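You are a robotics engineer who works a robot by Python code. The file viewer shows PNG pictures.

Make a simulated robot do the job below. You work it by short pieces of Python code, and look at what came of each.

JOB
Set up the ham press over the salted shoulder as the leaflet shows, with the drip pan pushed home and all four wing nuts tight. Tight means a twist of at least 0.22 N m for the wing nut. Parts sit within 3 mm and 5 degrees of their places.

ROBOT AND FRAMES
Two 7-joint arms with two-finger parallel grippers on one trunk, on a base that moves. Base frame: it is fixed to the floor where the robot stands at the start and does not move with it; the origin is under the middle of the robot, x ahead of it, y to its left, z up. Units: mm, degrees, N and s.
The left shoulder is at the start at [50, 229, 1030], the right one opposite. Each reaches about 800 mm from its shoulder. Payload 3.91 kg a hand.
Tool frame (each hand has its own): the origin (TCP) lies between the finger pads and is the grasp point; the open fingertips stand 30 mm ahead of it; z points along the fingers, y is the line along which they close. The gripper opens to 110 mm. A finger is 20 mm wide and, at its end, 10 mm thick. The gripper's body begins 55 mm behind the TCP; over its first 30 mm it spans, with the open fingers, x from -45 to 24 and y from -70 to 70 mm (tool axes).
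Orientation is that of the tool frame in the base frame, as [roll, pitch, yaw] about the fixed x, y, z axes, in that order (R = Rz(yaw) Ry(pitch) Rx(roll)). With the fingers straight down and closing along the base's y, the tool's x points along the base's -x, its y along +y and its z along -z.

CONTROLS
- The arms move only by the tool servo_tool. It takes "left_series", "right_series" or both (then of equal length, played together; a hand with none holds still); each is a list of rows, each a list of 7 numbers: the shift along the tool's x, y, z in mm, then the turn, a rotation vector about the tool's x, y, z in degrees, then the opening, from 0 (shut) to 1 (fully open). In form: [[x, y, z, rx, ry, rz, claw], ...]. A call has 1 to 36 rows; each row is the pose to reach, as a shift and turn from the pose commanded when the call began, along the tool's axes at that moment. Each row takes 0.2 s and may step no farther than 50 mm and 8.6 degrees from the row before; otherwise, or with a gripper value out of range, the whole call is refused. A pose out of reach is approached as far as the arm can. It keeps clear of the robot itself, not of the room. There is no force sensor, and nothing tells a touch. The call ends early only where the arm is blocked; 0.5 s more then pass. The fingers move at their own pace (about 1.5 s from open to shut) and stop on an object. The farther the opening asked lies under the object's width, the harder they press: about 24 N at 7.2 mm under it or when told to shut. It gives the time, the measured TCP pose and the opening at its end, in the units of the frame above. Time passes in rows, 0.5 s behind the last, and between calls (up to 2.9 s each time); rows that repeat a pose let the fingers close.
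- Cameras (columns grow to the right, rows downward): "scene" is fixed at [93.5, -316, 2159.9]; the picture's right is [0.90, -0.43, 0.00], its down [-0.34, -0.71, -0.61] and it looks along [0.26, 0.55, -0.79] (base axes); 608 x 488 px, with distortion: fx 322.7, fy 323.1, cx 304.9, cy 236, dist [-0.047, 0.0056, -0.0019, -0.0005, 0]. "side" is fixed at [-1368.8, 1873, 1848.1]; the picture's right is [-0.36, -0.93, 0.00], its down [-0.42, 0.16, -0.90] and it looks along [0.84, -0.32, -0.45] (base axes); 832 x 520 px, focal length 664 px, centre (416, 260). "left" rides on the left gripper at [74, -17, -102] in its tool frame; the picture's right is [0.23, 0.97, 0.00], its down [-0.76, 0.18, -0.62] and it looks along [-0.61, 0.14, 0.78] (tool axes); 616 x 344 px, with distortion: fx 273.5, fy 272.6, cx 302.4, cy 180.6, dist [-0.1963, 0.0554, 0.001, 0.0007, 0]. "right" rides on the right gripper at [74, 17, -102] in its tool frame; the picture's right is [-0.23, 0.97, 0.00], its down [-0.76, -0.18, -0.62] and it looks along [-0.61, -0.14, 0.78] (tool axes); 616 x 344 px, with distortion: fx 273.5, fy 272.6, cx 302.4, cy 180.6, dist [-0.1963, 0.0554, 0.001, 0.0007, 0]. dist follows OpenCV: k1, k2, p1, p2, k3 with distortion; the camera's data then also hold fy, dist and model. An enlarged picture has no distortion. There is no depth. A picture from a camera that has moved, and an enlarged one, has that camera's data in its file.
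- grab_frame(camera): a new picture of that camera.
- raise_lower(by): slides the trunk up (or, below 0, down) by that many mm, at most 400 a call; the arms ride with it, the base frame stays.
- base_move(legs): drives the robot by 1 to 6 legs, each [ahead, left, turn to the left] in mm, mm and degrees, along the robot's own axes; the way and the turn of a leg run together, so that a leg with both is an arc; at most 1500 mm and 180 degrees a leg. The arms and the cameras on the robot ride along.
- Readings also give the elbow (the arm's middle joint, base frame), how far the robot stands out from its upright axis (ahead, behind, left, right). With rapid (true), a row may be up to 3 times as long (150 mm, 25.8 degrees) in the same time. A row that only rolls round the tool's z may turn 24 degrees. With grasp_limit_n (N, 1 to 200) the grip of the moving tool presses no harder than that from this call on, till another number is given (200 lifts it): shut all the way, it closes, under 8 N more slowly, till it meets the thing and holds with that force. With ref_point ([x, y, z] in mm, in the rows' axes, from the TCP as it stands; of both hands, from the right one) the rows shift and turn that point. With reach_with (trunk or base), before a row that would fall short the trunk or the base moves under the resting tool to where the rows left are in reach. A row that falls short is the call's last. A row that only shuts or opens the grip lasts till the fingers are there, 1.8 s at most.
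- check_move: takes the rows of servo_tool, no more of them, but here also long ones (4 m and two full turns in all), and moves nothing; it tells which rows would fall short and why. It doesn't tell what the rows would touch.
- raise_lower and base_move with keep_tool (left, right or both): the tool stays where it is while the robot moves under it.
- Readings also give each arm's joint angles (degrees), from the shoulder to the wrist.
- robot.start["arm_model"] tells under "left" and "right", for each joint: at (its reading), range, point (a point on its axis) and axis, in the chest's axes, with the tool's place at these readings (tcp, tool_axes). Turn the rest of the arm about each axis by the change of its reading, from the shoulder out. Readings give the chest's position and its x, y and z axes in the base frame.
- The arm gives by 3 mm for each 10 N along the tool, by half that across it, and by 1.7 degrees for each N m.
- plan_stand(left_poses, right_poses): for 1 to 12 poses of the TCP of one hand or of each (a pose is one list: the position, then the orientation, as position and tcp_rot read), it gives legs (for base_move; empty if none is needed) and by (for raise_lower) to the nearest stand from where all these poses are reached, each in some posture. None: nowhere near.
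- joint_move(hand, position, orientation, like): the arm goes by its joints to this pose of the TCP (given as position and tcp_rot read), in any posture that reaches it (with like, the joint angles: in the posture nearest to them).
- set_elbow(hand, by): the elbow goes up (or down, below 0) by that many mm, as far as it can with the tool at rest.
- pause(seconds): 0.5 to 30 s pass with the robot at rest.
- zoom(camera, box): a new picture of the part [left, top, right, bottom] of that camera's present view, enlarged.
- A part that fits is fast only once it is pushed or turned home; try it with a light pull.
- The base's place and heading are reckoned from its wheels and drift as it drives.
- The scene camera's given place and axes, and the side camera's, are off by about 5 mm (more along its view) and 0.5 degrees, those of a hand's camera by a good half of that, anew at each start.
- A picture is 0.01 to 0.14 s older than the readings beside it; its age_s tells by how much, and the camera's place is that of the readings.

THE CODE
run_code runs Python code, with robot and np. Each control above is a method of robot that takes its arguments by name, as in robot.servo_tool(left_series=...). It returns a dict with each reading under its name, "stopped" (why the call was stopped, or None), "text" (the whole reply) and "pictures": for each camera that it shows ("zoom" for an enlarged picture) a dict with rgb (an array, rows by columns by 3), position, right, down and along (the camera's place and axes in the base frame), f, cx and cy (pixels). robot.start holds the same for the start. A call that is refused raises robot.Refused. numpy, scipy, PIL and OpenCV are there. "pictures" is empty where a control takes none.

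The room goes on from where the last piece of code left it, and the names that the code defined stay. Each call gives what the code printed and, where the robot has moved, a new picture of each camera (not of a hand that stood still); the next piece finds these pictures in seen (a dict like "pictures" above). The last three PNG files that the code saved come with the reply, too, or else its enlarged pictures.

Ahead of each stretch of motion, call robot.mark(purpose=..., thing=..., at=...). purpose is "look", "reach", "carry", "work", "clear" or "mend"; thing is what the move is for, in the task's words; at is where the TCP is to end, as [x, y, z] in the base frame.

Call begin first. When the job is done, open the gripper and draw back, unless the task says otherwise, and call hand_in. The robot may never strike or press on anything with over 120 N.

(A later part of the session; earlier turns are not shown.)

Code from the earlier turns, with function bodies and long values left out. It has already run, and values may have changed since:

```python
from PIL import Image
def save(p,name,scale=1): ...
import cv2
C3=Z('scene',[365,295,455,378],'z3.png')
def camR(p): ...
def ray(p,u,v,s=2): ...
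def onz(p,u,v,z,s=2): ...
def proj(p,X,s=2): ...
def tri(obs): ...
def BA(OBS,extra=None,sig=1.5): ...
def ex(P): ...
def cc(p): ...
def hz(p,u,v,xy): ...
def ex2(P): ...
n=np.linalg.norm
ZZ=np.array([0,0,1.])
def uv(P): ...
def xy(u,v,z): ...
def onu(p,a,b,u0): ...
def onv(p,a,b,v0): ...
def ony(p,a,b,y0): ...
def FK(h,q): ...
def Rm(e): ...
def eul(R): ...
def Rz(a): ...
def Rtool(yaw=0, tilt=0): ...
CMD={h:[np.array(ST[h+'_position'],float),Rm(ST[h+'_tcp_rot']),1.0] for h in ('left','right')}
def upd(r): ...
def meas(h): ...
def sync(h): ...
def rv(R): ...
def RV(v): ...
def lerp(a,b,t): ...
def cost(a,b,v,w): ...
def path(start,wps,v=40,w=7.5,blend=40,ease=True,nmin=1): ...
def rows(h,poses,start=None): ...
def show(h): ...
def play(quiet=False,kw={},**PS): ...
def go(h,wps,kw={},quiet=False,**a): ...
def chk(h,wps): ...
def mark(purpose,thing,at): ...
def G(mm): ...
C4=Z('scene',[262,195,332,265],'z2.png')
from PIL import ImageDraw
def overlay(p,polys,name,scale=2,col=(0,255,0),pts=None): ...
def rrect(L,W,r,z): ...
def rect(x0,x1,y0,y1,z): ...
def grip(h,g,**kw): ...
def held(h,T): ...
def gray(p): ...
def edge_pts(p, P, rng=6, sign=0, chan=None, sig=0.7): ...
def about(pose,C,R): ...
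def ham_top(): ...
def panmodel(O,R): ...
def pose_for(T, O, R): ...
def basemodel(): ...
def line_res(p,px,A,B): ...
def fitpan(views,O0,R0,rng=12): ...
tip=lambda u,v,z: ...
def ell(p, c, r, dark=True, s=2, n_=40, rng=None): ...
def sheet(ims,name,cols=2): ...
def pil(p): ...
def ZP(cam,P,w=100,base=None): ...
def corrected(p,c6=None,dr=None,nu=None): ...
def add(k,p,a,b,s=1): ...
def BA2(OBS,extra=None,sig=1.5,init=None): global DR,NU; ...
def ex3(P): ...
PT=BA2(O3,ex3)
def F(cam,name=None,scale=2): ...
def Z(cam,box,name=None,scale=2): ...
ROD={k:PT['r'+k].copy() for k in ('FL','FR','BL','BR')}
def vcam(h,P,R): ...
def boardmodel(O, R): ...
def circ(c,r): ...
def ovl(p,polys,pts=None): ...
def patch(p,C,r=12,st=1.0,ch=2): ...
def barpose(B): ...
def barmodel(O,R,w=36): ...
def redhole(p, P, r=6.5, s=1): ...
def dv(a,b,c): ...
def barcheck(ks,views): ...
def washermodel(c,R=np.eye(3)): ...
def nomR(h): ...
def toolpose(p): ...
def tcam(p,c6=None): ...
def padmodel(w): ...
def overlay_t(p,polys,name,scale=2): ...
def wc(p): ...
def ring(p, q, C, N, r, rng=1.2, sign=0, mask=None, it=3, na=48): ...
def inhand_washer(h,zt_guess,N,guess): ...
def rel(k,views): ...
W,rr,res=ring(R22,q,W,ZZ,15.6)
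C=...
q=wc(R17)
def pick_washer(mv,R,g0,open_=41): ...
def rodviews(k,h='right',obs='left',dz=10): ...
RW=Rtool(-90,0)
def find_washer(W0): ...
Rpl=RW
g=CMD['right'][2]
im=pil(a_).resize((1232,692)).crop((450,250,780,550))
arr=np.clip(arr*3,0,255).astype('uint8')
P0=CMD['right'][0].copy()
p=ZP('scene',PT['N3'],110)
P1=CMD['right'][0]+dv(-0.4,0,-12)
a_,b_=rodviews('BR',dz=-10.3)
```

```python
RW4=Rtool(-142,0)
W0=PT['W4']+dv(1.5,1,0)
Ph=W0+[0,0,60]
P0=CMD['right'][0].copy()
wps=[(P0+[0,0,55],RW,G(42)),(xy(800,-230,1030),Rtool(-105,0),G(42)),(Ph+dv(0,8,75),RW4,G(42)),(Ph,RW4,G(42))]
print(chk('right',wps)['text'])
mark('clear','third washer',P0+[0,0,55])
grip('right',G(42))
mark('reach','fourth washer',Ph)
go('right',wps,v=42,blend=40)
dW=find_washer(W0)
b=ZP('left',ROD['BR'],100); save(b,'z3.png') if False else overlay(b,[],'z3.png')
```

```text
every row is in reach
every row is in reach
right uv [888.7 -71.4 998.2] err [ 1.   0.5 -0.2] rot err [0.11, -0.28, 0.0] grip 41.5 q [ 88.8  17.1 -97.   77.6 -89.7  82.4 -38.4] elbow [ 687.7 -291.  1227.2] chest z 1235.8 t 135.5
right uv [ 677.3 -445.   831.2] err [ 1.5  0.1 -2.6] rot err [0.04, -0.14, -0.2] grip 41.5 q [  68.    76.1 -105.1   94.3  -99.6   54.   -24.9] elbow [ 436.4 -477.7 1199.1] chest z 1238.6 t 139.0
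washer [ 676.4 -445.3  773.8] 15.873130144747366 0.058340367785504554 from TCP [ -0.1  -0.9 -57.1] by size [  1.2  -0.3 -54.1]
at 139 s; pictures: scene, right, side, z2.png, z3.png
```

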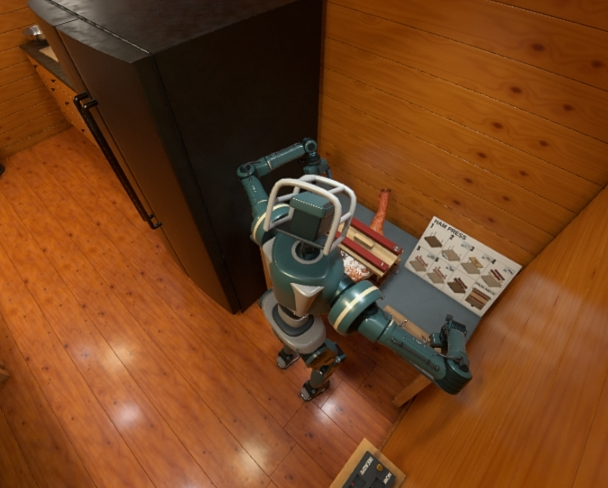

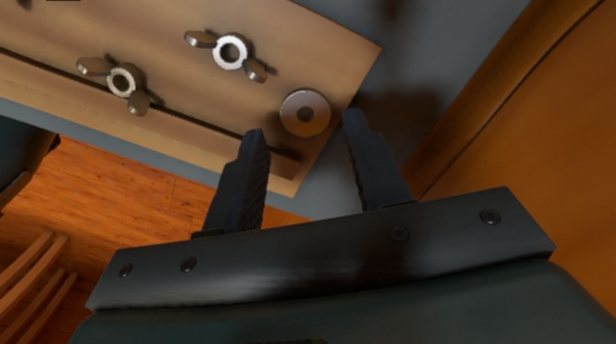

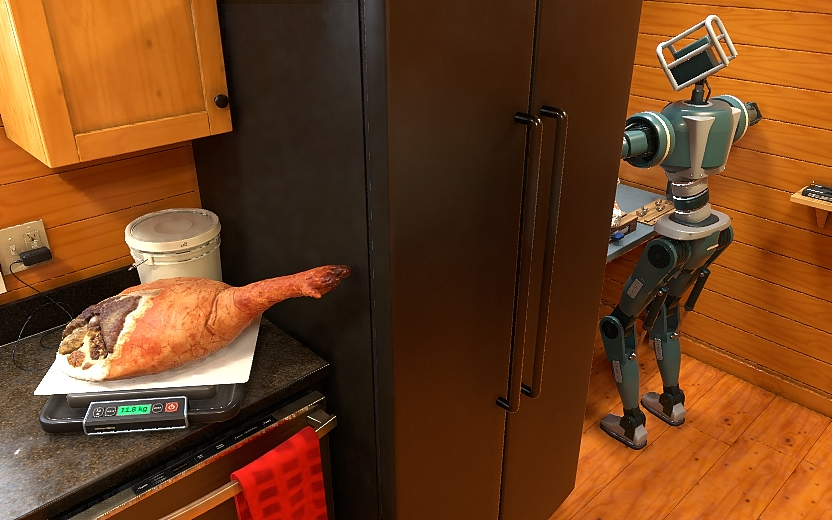

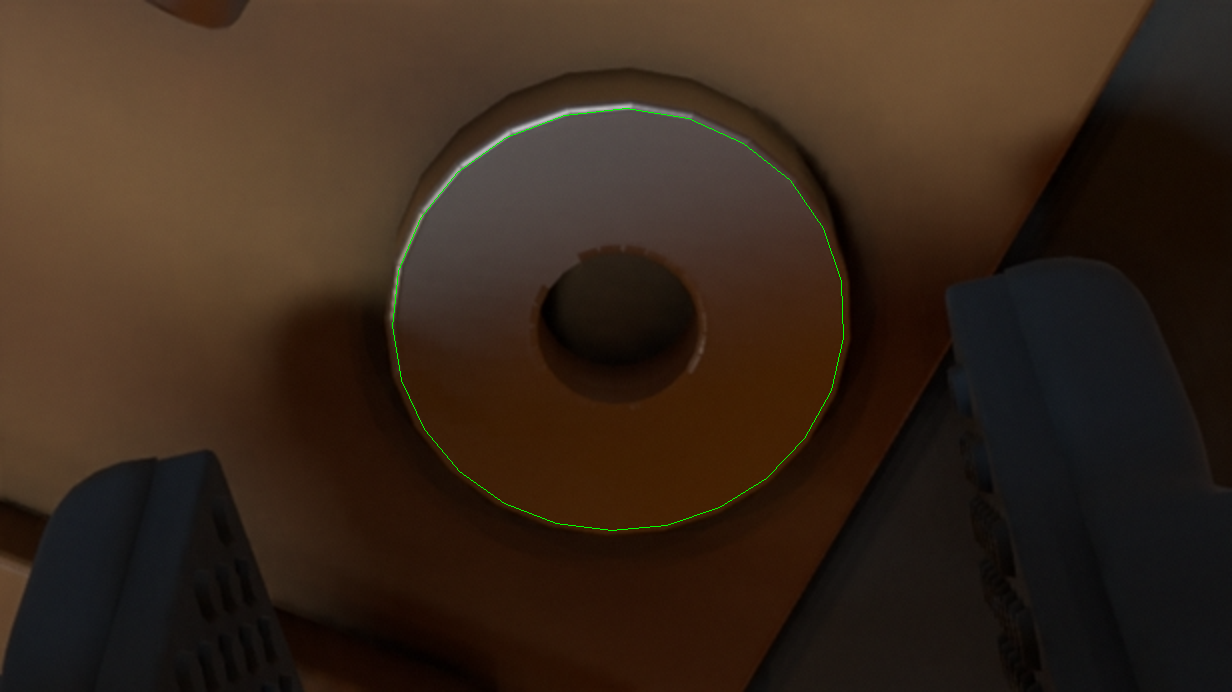

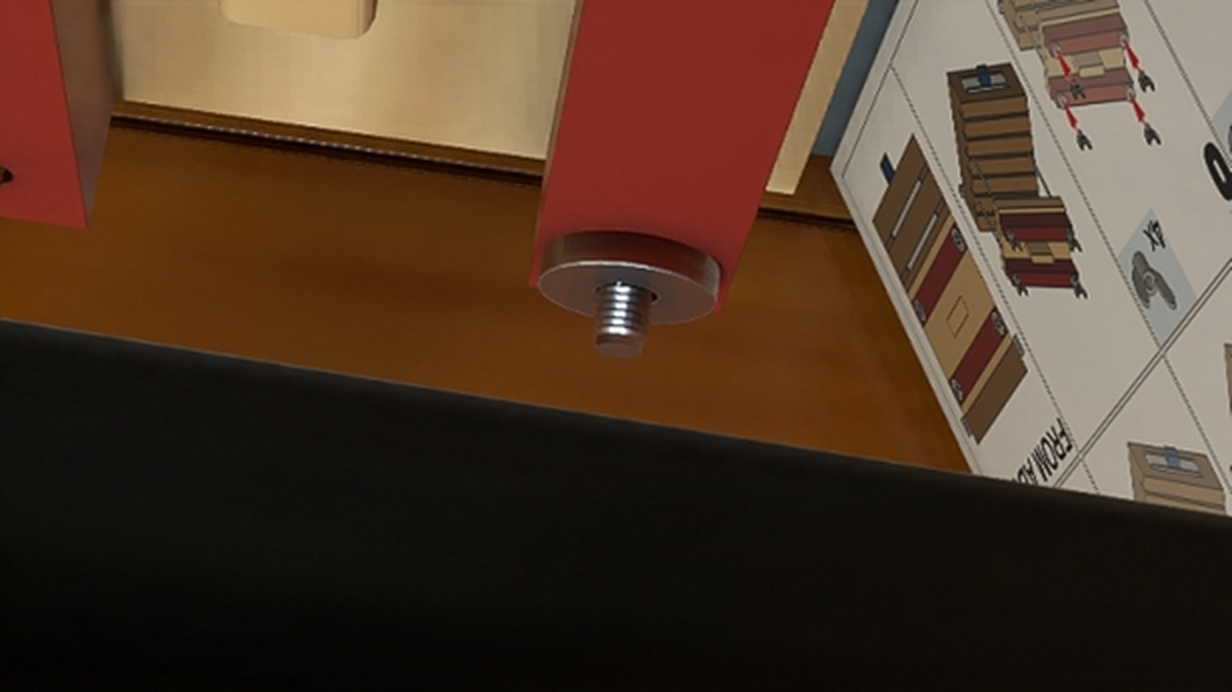

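```python
b=F('right'); pN4=ZP('right',PT['N4']+[0,0,4],130,b); overlay(pN4,[],'z2.png'); pN3=ZP('right',PT['N3']+[0,0,4],130,b); overlay(pN3,[],'z3.png')
Cw=pick_washer(dW+np.array([0,0,25.0]),RW4,np.array([0,0,25.]))
pN4b=ZP('right',PT['N4']+[0,0,4],160)
```

```text
right uv [ 675.4 -445.2  801.1] err [-0.4  0.8 -0.6] rot err [0.07, -0.27, -0.2] grip 41.5 q [  71.7   73.1 -114.    91.   -97.9   48.6  -25. ] elbow [ 448.8 -478.9 1191.3] chest z 1232.3 t 140.1
right uv [ 675.4 -445.2  801.2] err [-0.4  0.8 -0.5] rot err [0.07, -0.27, -0.2] grip 31.1 q [  71.7   73.1 -114.    91.   -98.    48.6  -25. ] elbow [ 448.8 -478.9 1191.3] chest z 1232.3 t 140.9
in hand [ 0.  0. 25.] [ 2.5  0.1 25. ] 15.660992123157 0.057520235966629585
at 141 s; pictures: scene, right, side, z2.png, z3.png, z1.png
```

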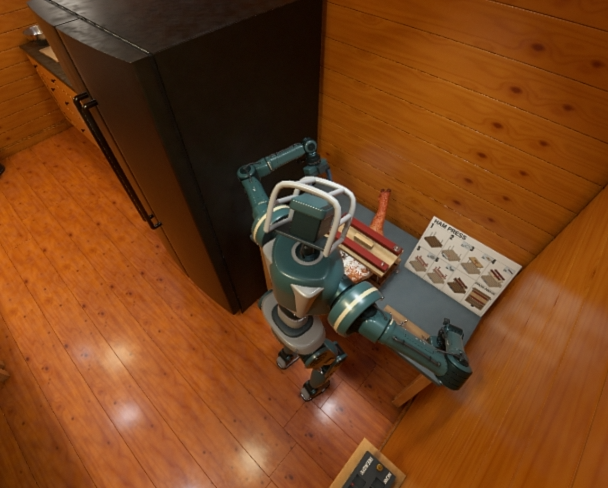

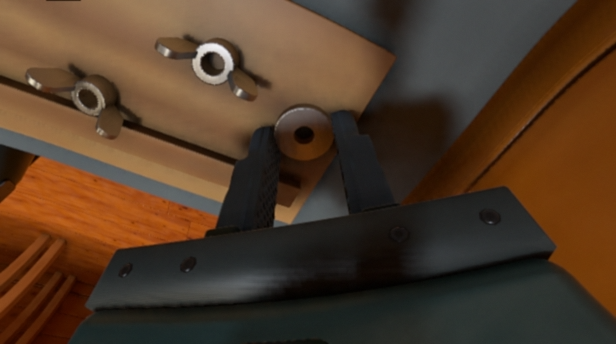

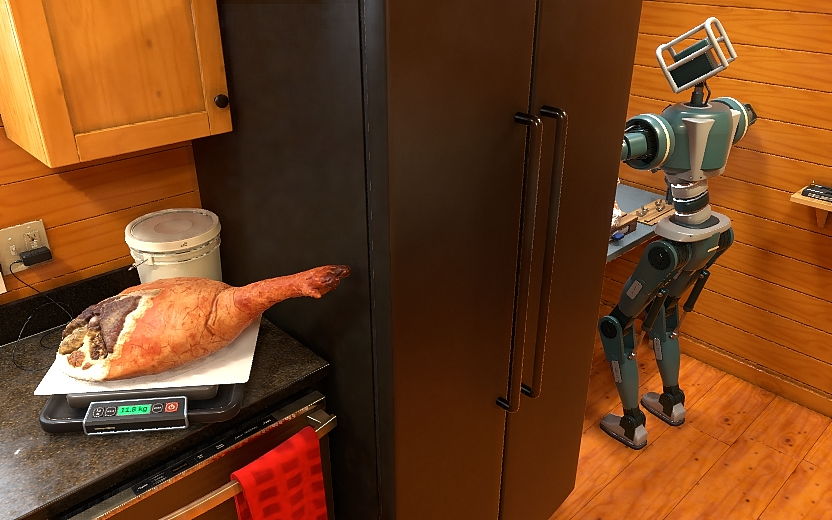

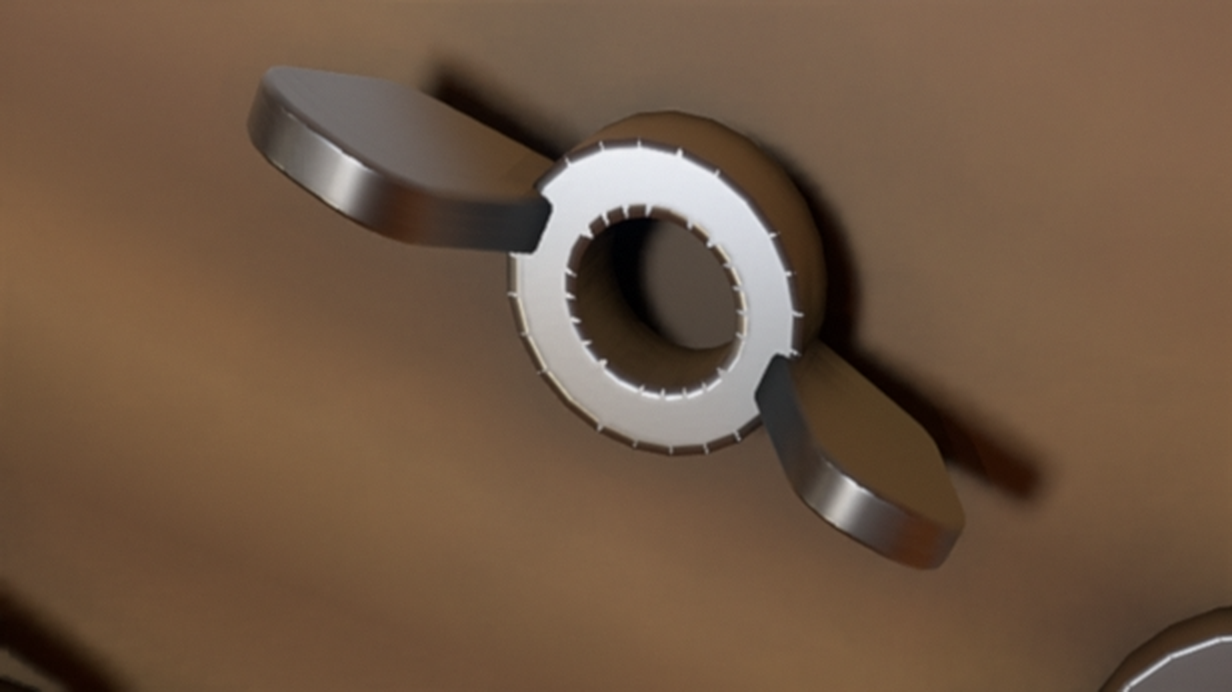

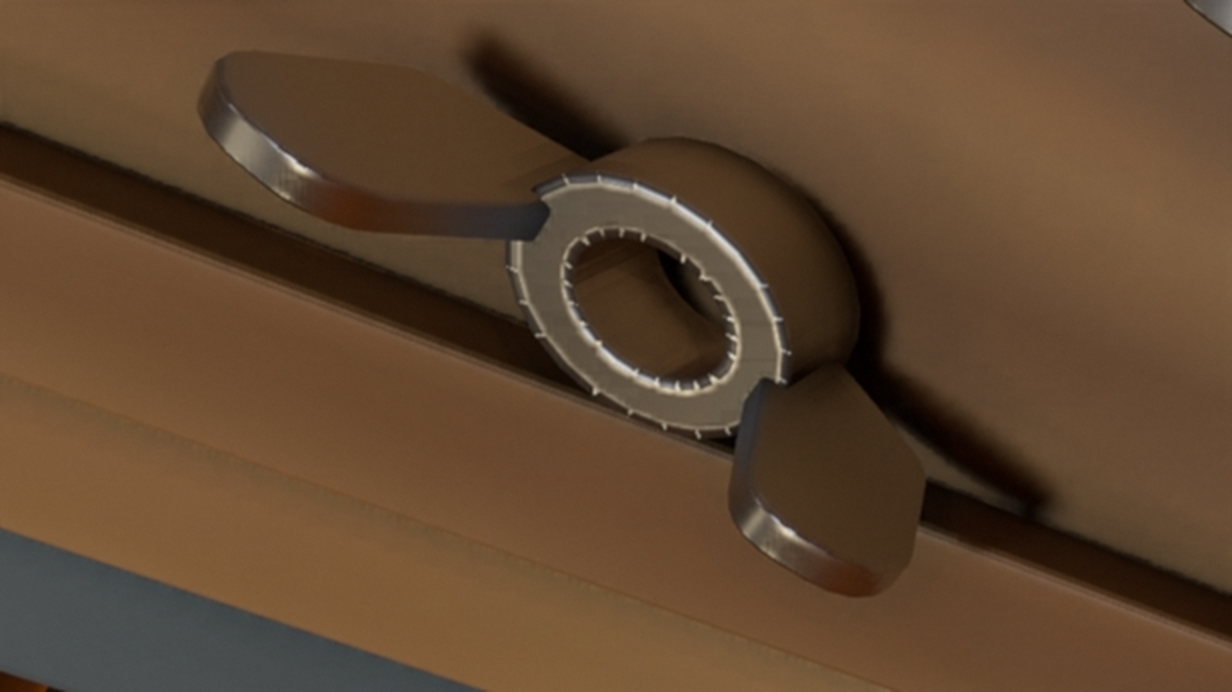

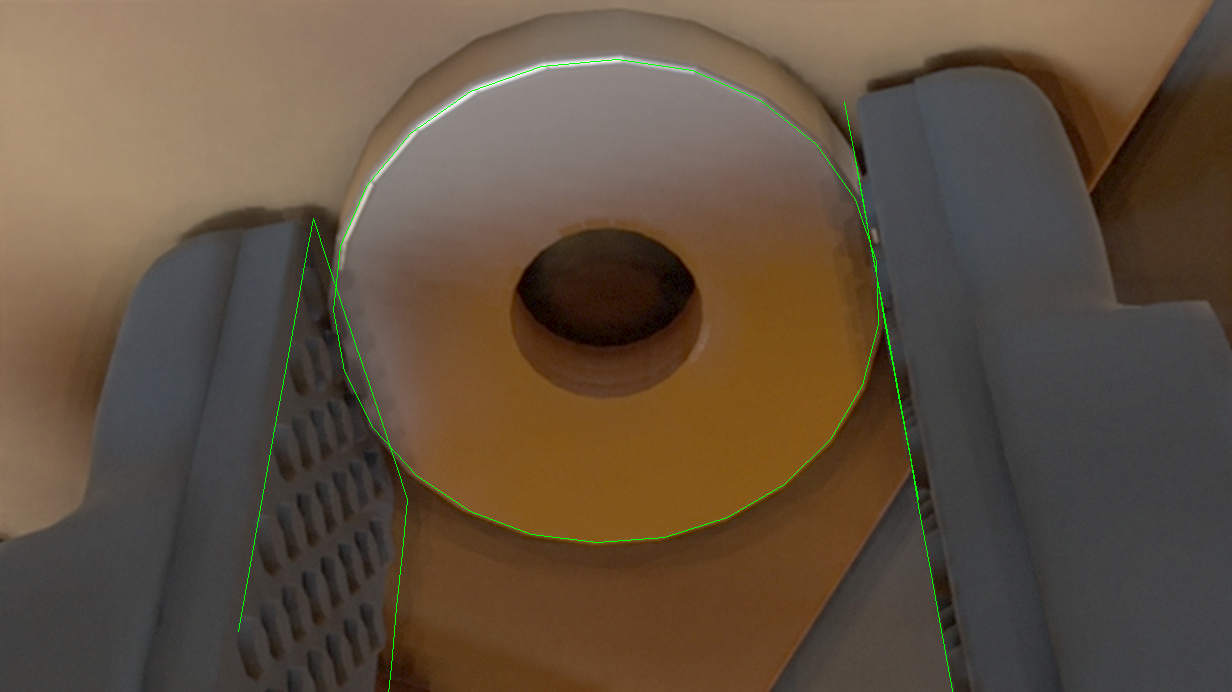

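```python
Cw=np.array([1.8,0.0,26.0])
Rpl=RW
Ph=ROD['FR']+[0,0,11.5]-Rpl@Cw
g=CMD['right'][2]
P0=CMD['right'][0].copy()
wps=[(P0+dv(3,5,90),RW4,g),(xy(745,-190,1065),Rtool(-100,0),g),(Ph+[0,0,32],Rpl,g),(Ph,Rpl,g)]
print(chk('right',wps)['text'])
mark('carry','fourth washer',Ph)
go('right',wps,v=42,blend=45)
a_,b_=rodviews('FR',dz=11.5)
```

```text
every row is in reach
every row is in reach
right uv [ 771.6  -70.4 1020.8] err [ 0.9  2.5 -0.6] rot err [0.22, -0.02, -0.1] grip 31.1 q [ 90.2  28.7 -96.  109.2 -91.9  84.2 -18.5] elbow [ 658.  -345.4 1240.1] chest z 1242.0 t 144.4
at 144 s; pictures: scene, right, side, z2.png, z3.png
```

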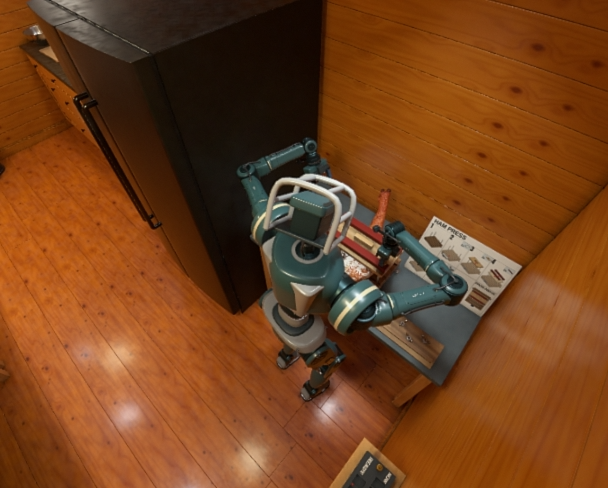

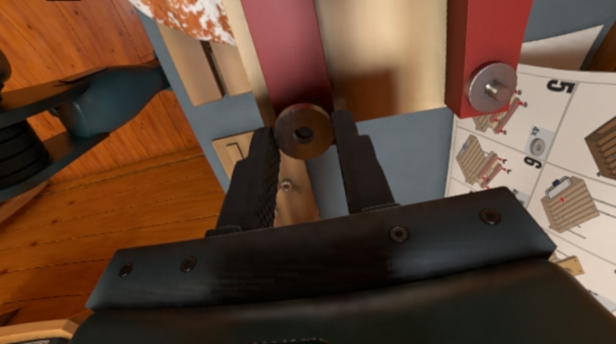

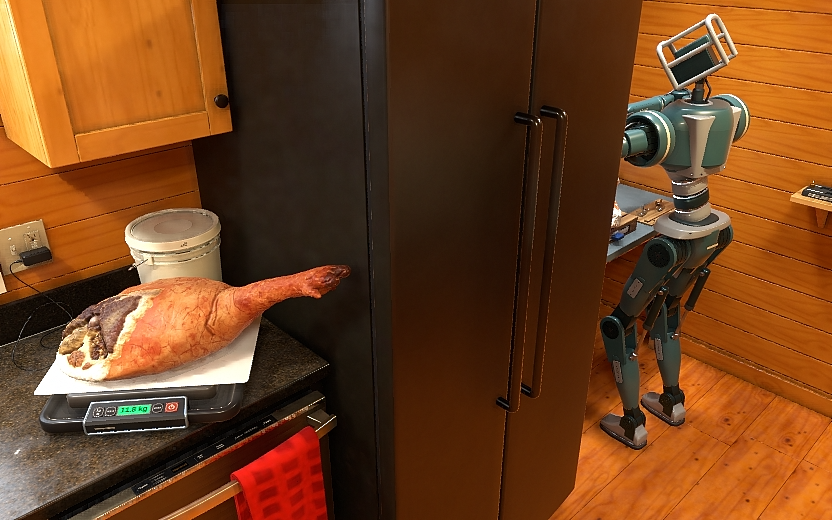

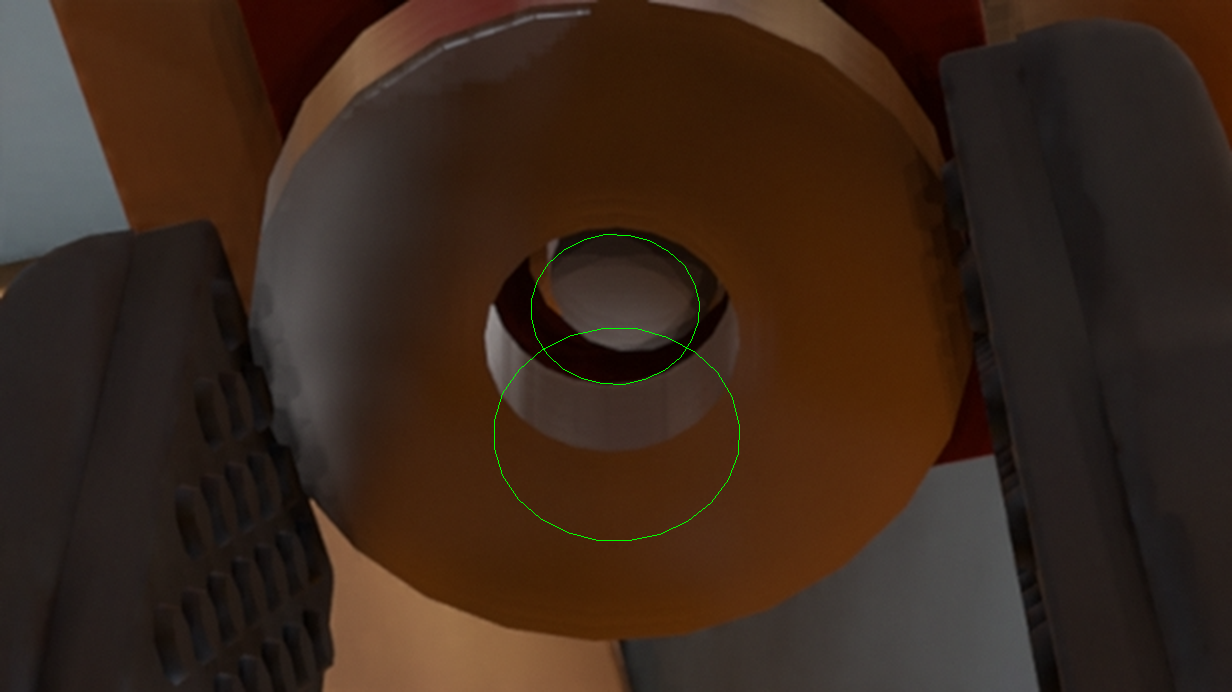

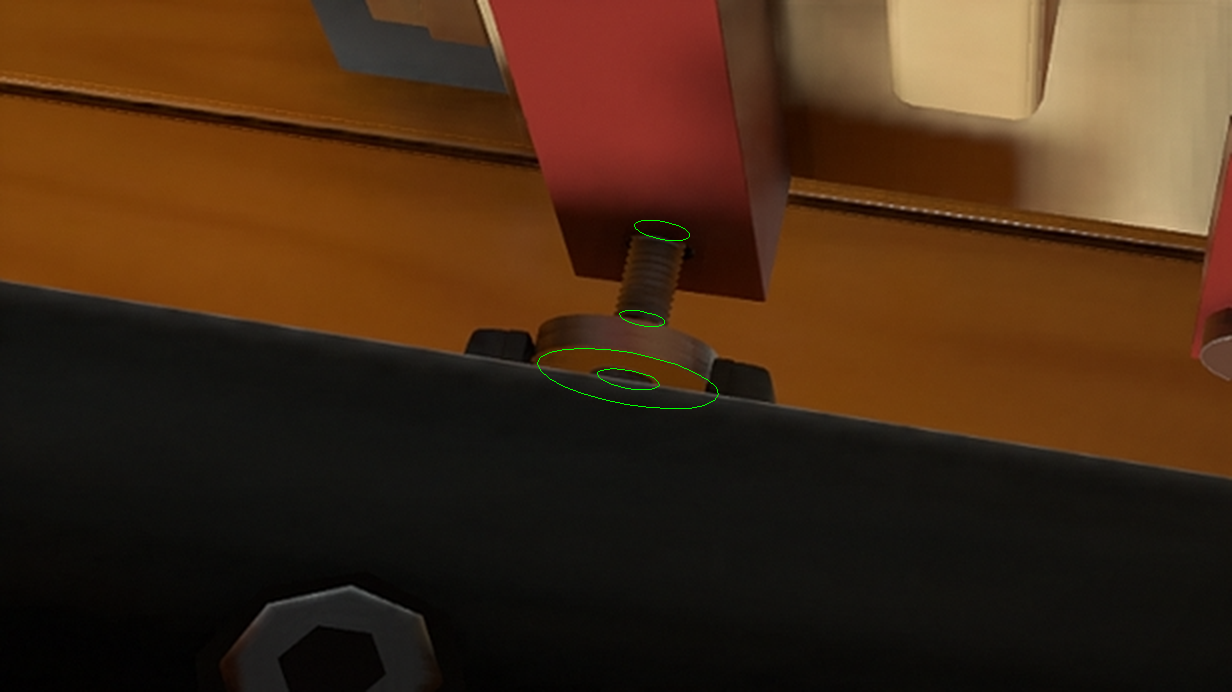

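```python
e=rel('FR',[(a_,(631,276),(611.5,339)),(b_,(639,328),(622,379))])
P0=CMD['right'][0].copy()
c=dv(-e[0],-e[1],0)
if n(c)<5:
    go('right',[(P0+c+[0,0,-1.5],Rpl,g),(P0+c+[0,0,-(e[2]-2)],Rpl,g)],v=4,blend=1,ease=False)
a_,b_=rodviews('FR',dz=2)
```

```text
offset [-0.41, 2.75, 10.59] [0.0, 0.0]
right uv [ 772.9  -73.3 1013.5] err [1.8 2.4 0.6] rot err [0.35, -0.07, 0.1] grip 31.1 q [ 89.3  29.5 -96.5 109.4 -92.9  83.3 -19. ] elbow [ 656.4 -350.8 1236.1] chest z 1242.6 t 145.3
at 145 s; pictures: scene, right, side, z2.png, z3.png
```

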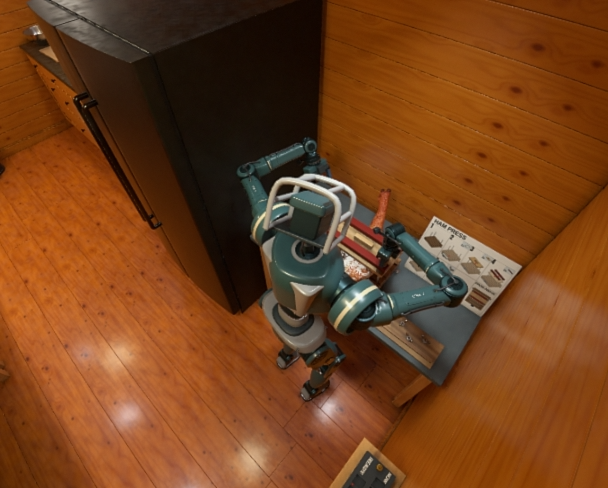

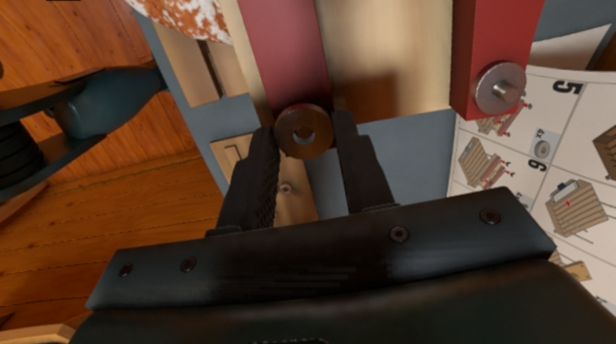

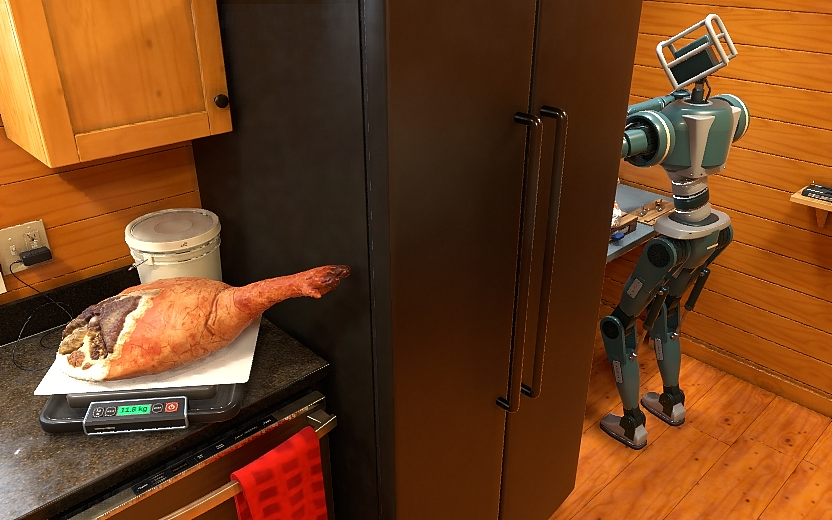

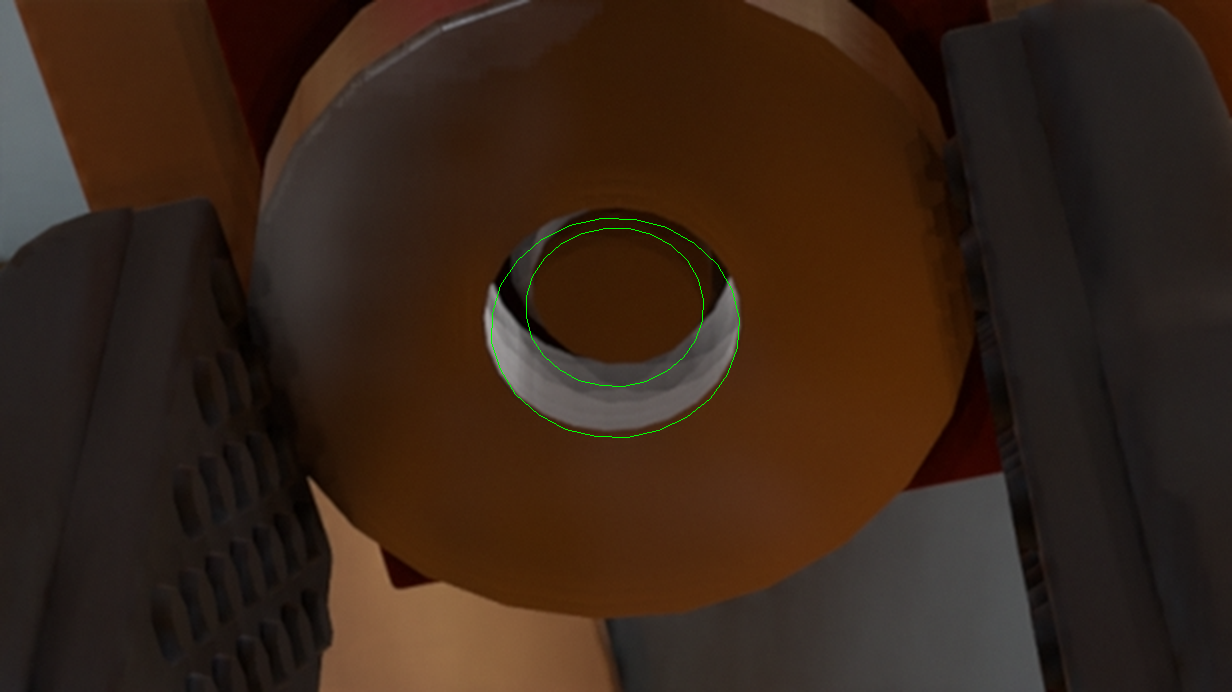

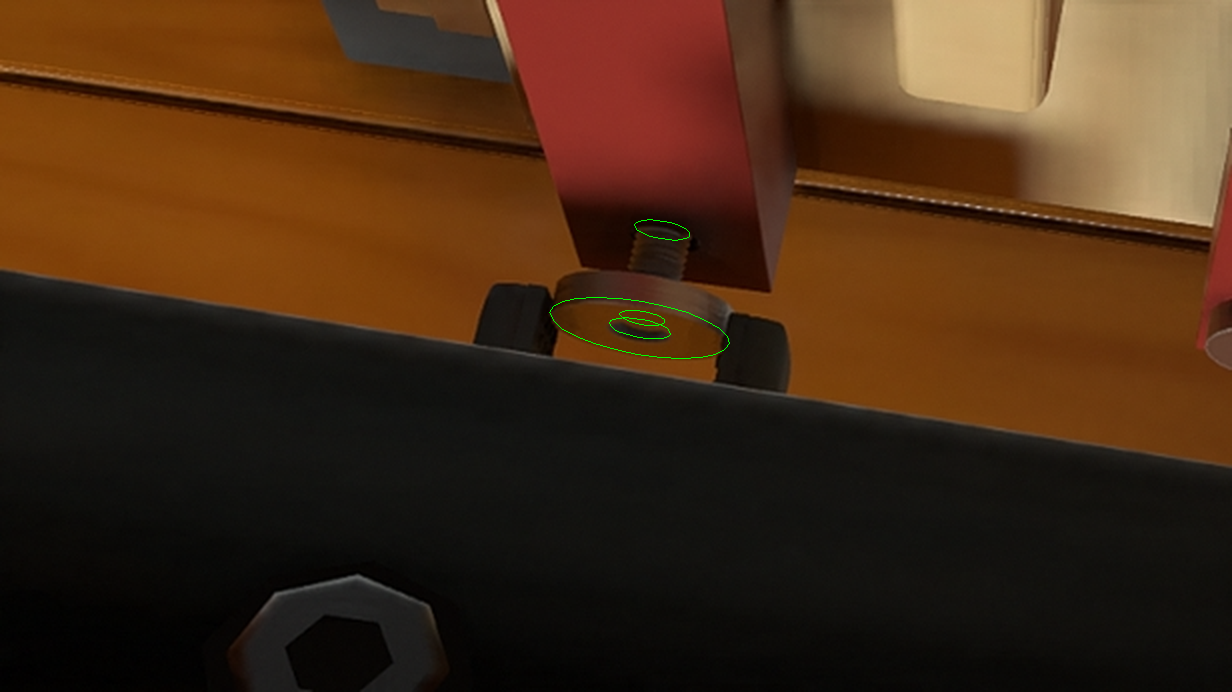

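```python
P1=CMD['right'][0]+dv(0,0,-12)
go('right',[(P1,Rpl,g)],v=8)
a_,b_=rodviews('FR',dz=-10.3)
```

```text
right uv [ 771.4  -72.3 1001.5] err [0.3 3.3 0.6] rot err [0.35, -0.07, -0.0] grip 31.1 q [ 88.1  29.3 -97.3 109.  -94.3  82.3 -19. ] elbow [ 654.6 -351.2 1227.3] chest z 1242.6 t 146.4
at 146 s; pictures: scene, right, side, z2.png, z3.png
```

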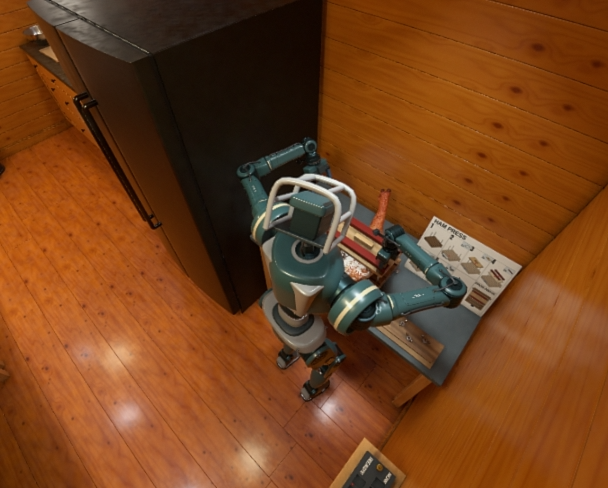

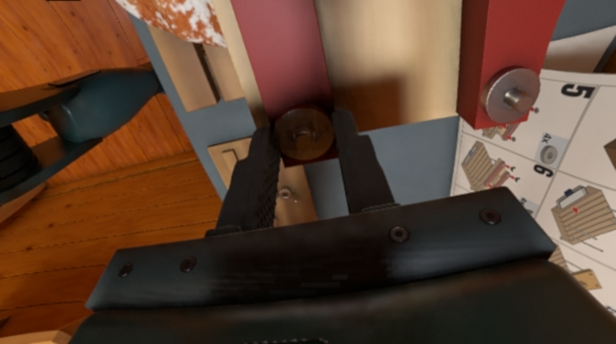

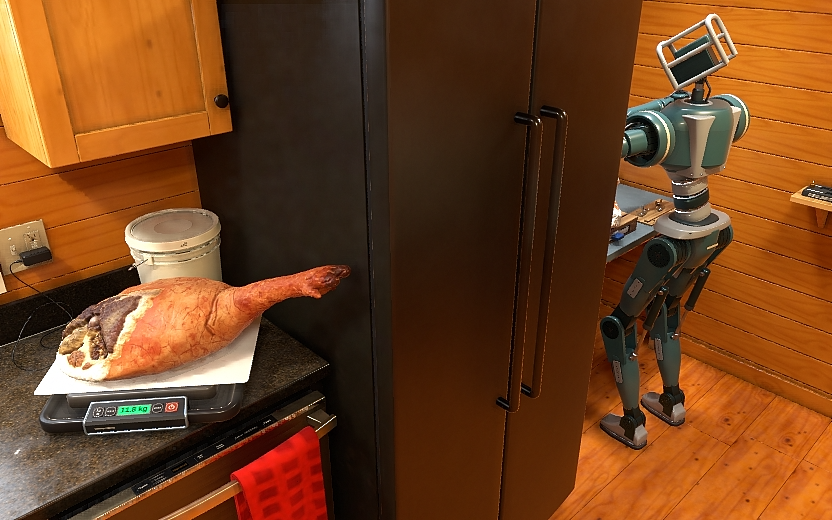

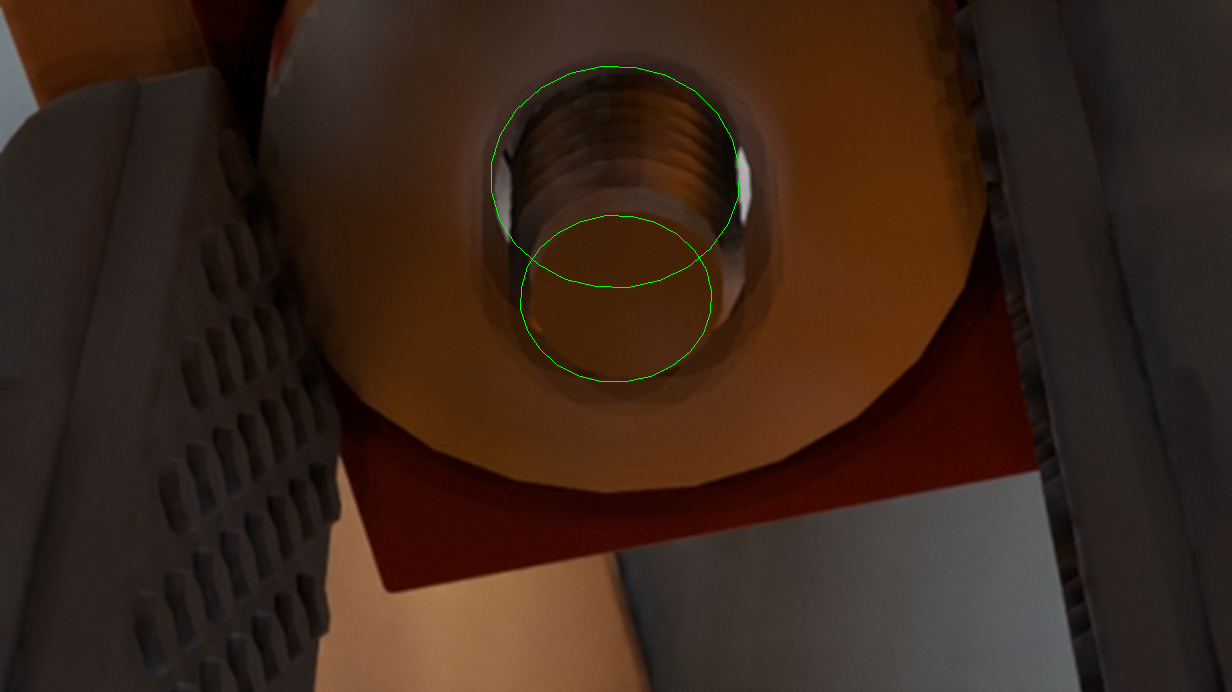

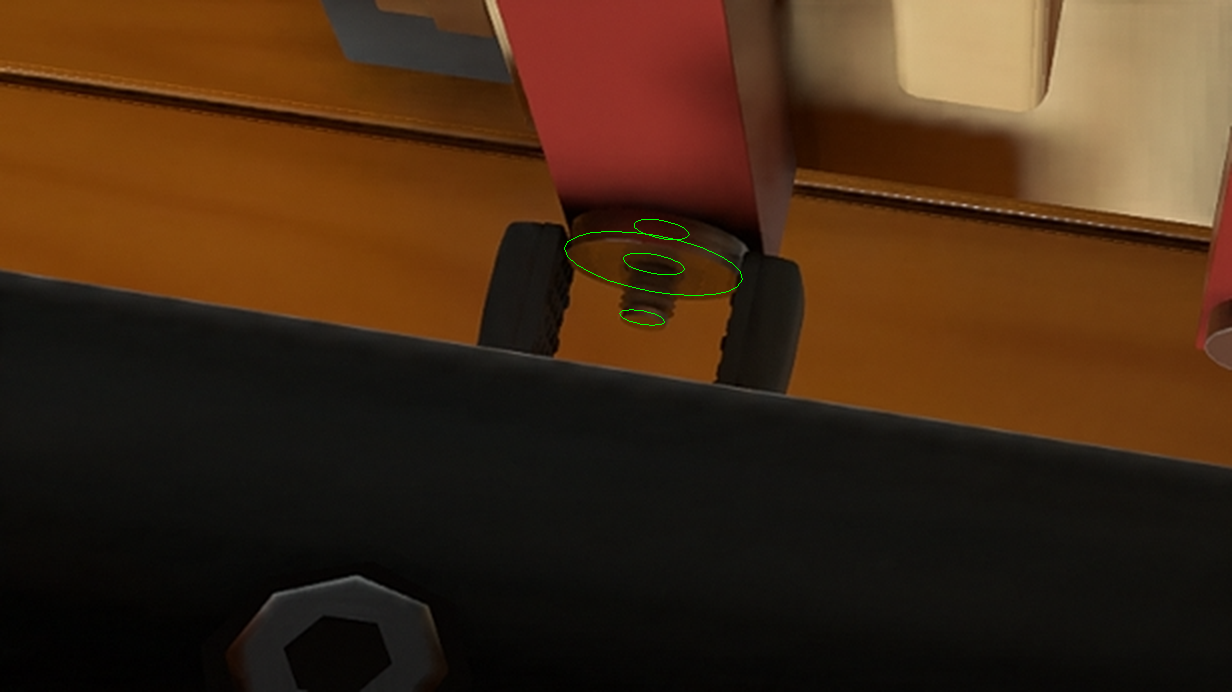

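```python
import matplotlib; matplotlib.use('Agg')
q=wc(pN4); C,rr,res=ring(pN4,q,onz(q,655,298,778.3),ZZ,9.3,rng=1.0); print('N4',uv(C),rr,res)
C4=C.copy()
q3=wc(pN3); C3,rr,res=ring(pN3,q3,onz(q3,648,305,778.3),ZZ,9.3,rng=1.0); print('N3',uv(C3),rr,res)
# stereo on N4
qb=wc(pN4b); 
pil(pN4b).resize((1232,692)).save('z1.png')
# wing direction from the roots
for nm,qq,pts in [('N4',q,[(541,228),(768,378)]),('N3',q3,[(540,221),(757,392)])]:
    a,b=[uv(onz(qq,*x,778.3)) for x in pts]; print(nm,a,b,np.degrees(np.arctan2(*(a-b)[1::-1])),n(a-b))
def rect(p,q,C,ang,off,name):
    d=dv(np.cos(np.radians(ang)),np.sin(np.radians(ang)),0); m=np.cross(ZZ,d); 
    if (q['position']-C)@m<0: m=-m
    s=np.arange(-30,30,.05); z=np.arange(20,-14,-.05); S,Z_=np.meshgrid(s,z)
    X=C+m*off+S.reshape(-1,1)*d+Z_.reshape(-1,1)*ZZ; x=proj(q,X,1).astype('float32').reshape(*S.shape,2)
    im=cv2.remap(np.array(p['rgb']).astype('uint8'),x[...,0]-.5,x[...,1]-.5,cv2.INTER_LINEAR); im=Image.fromarray(im).point(lambda x:int(255*(x/255)**.7)); dr=ImageDraw.Draw(im)
    for k in range(-30,31,5): dr.line([((k+30)*20,0),((k+30)*20,680)],fill=(0,160,0)); dr.text(((k+30)*20+2,2),str(k))
    for k in range(-10,21,5): dr.line([(0,(20-k)*20),(1200,(20-k)*20)],fill=(0,160,0)); dr.text((2,(20-k)*20+2),str(k))
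    im.save(name)
rect(pN3,q3,C3,63,2,'z2.png'); rect(pN4,q,C4,81,2,'z3.png')
```

```text
Traceback (most recent call last):
  File "code85", line 1, in <module>
    import matplotlib; matplotlib.use('Agg')
    ^^^^^^^^^^^^^^^^^
ModuleNotFoundError: No module named 'matplotlib'
at 146 s; pictures: none, as the robot has not moved
```

```python
q=wc(pN4); C,rr,res=ring(pN4,q,onz(q,655,298,778.3),ZZ,9.3,rng=1.0); print('N4',uv(C),rr,res)
C4=C.copy()
q3=wc(pN3); C3,rr,res=ring(pN3,q3,onz(q3,648,305,778.3),ZZ,9.3,rng=1.0); print('N3',uv(C3),rr,res)
qb=wc(pN4b); 
pil(pN4b).resize((1232,692)).save('z1.png')
for nm,qq,pts in [('N4',q,[(541,228),(768,378)]),('N3',q3,[(540,221),(757,392)])]:
    a,b=[uv(onz(qq,*x,778.3)) for x in pts]; print(nm,a,b,np.degrees(np.arctan2(*(a-b)[1::-1])),n(a-b))
def rect(p,q,C,ang,off,name):
    d=dv(np.cos(np.radians(ang)),np.sin(np.radians(ang)),0); m=np.cross(ZZ,d); 
    if (q['position']-C)@m<0: m=-m
    s=np.arange(-30,30,.05); z=np.arange(20,-14,-.05); S,Z_=np.meshgrid(s,z)
    X=C+m*off+S.reshape(-1,1)*d+Z_.reshape(-1,1)*ZZ; x=proj(q,X,1).astype('float32').reshape(*S.shape,2)
    im=cv2.remap(np.array(p['rgb']).astype('uint8'),x[...,0]-.5,x[...,1]-.5,cv2.INTER_LINEAR); im=Image.fromarray(im).point(lambda x:int(255*(x/255)**.7)); dr=ImageDraw.Draw(im)
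    for k in range(-30,31,5): dr.line([((k+30)*20,0),((k+30)*20,680)],fill=(0,160,0)); dr.text(((k+30)*20+2,2),str(k))
    for k in range(-10,21,5): dr.line([(0,(20-k)*20),(1200,(20-k)*20)],fill=(0,160,0)); dr.text((2,(20-k)*20+2),str(k))
    im.save(name)
rect(pN3,q3,C3,63,2,'z2.png'); rect(pN4,q,C4,81,2,'z3.png')
```

```text
N4 [ 695.9 -390.2  778.3] 9.418028010848673 0.044448024203342484
N3 [ 654.8 -329.9  778.3] 9.514936178909444 0.06125118198654356
N4 [ 697.3 -382.1  778.3] [ 694.4 -398.7  778.3] 80.27770957307051 16.835910874819557
N3 [ 658.5 -322.4  778.3] [ 651.2 -337.5  778.3] 64.5049063773785 16.823564608502192
at 146 s; pictures: z1.png, z2.png, z3.png
```

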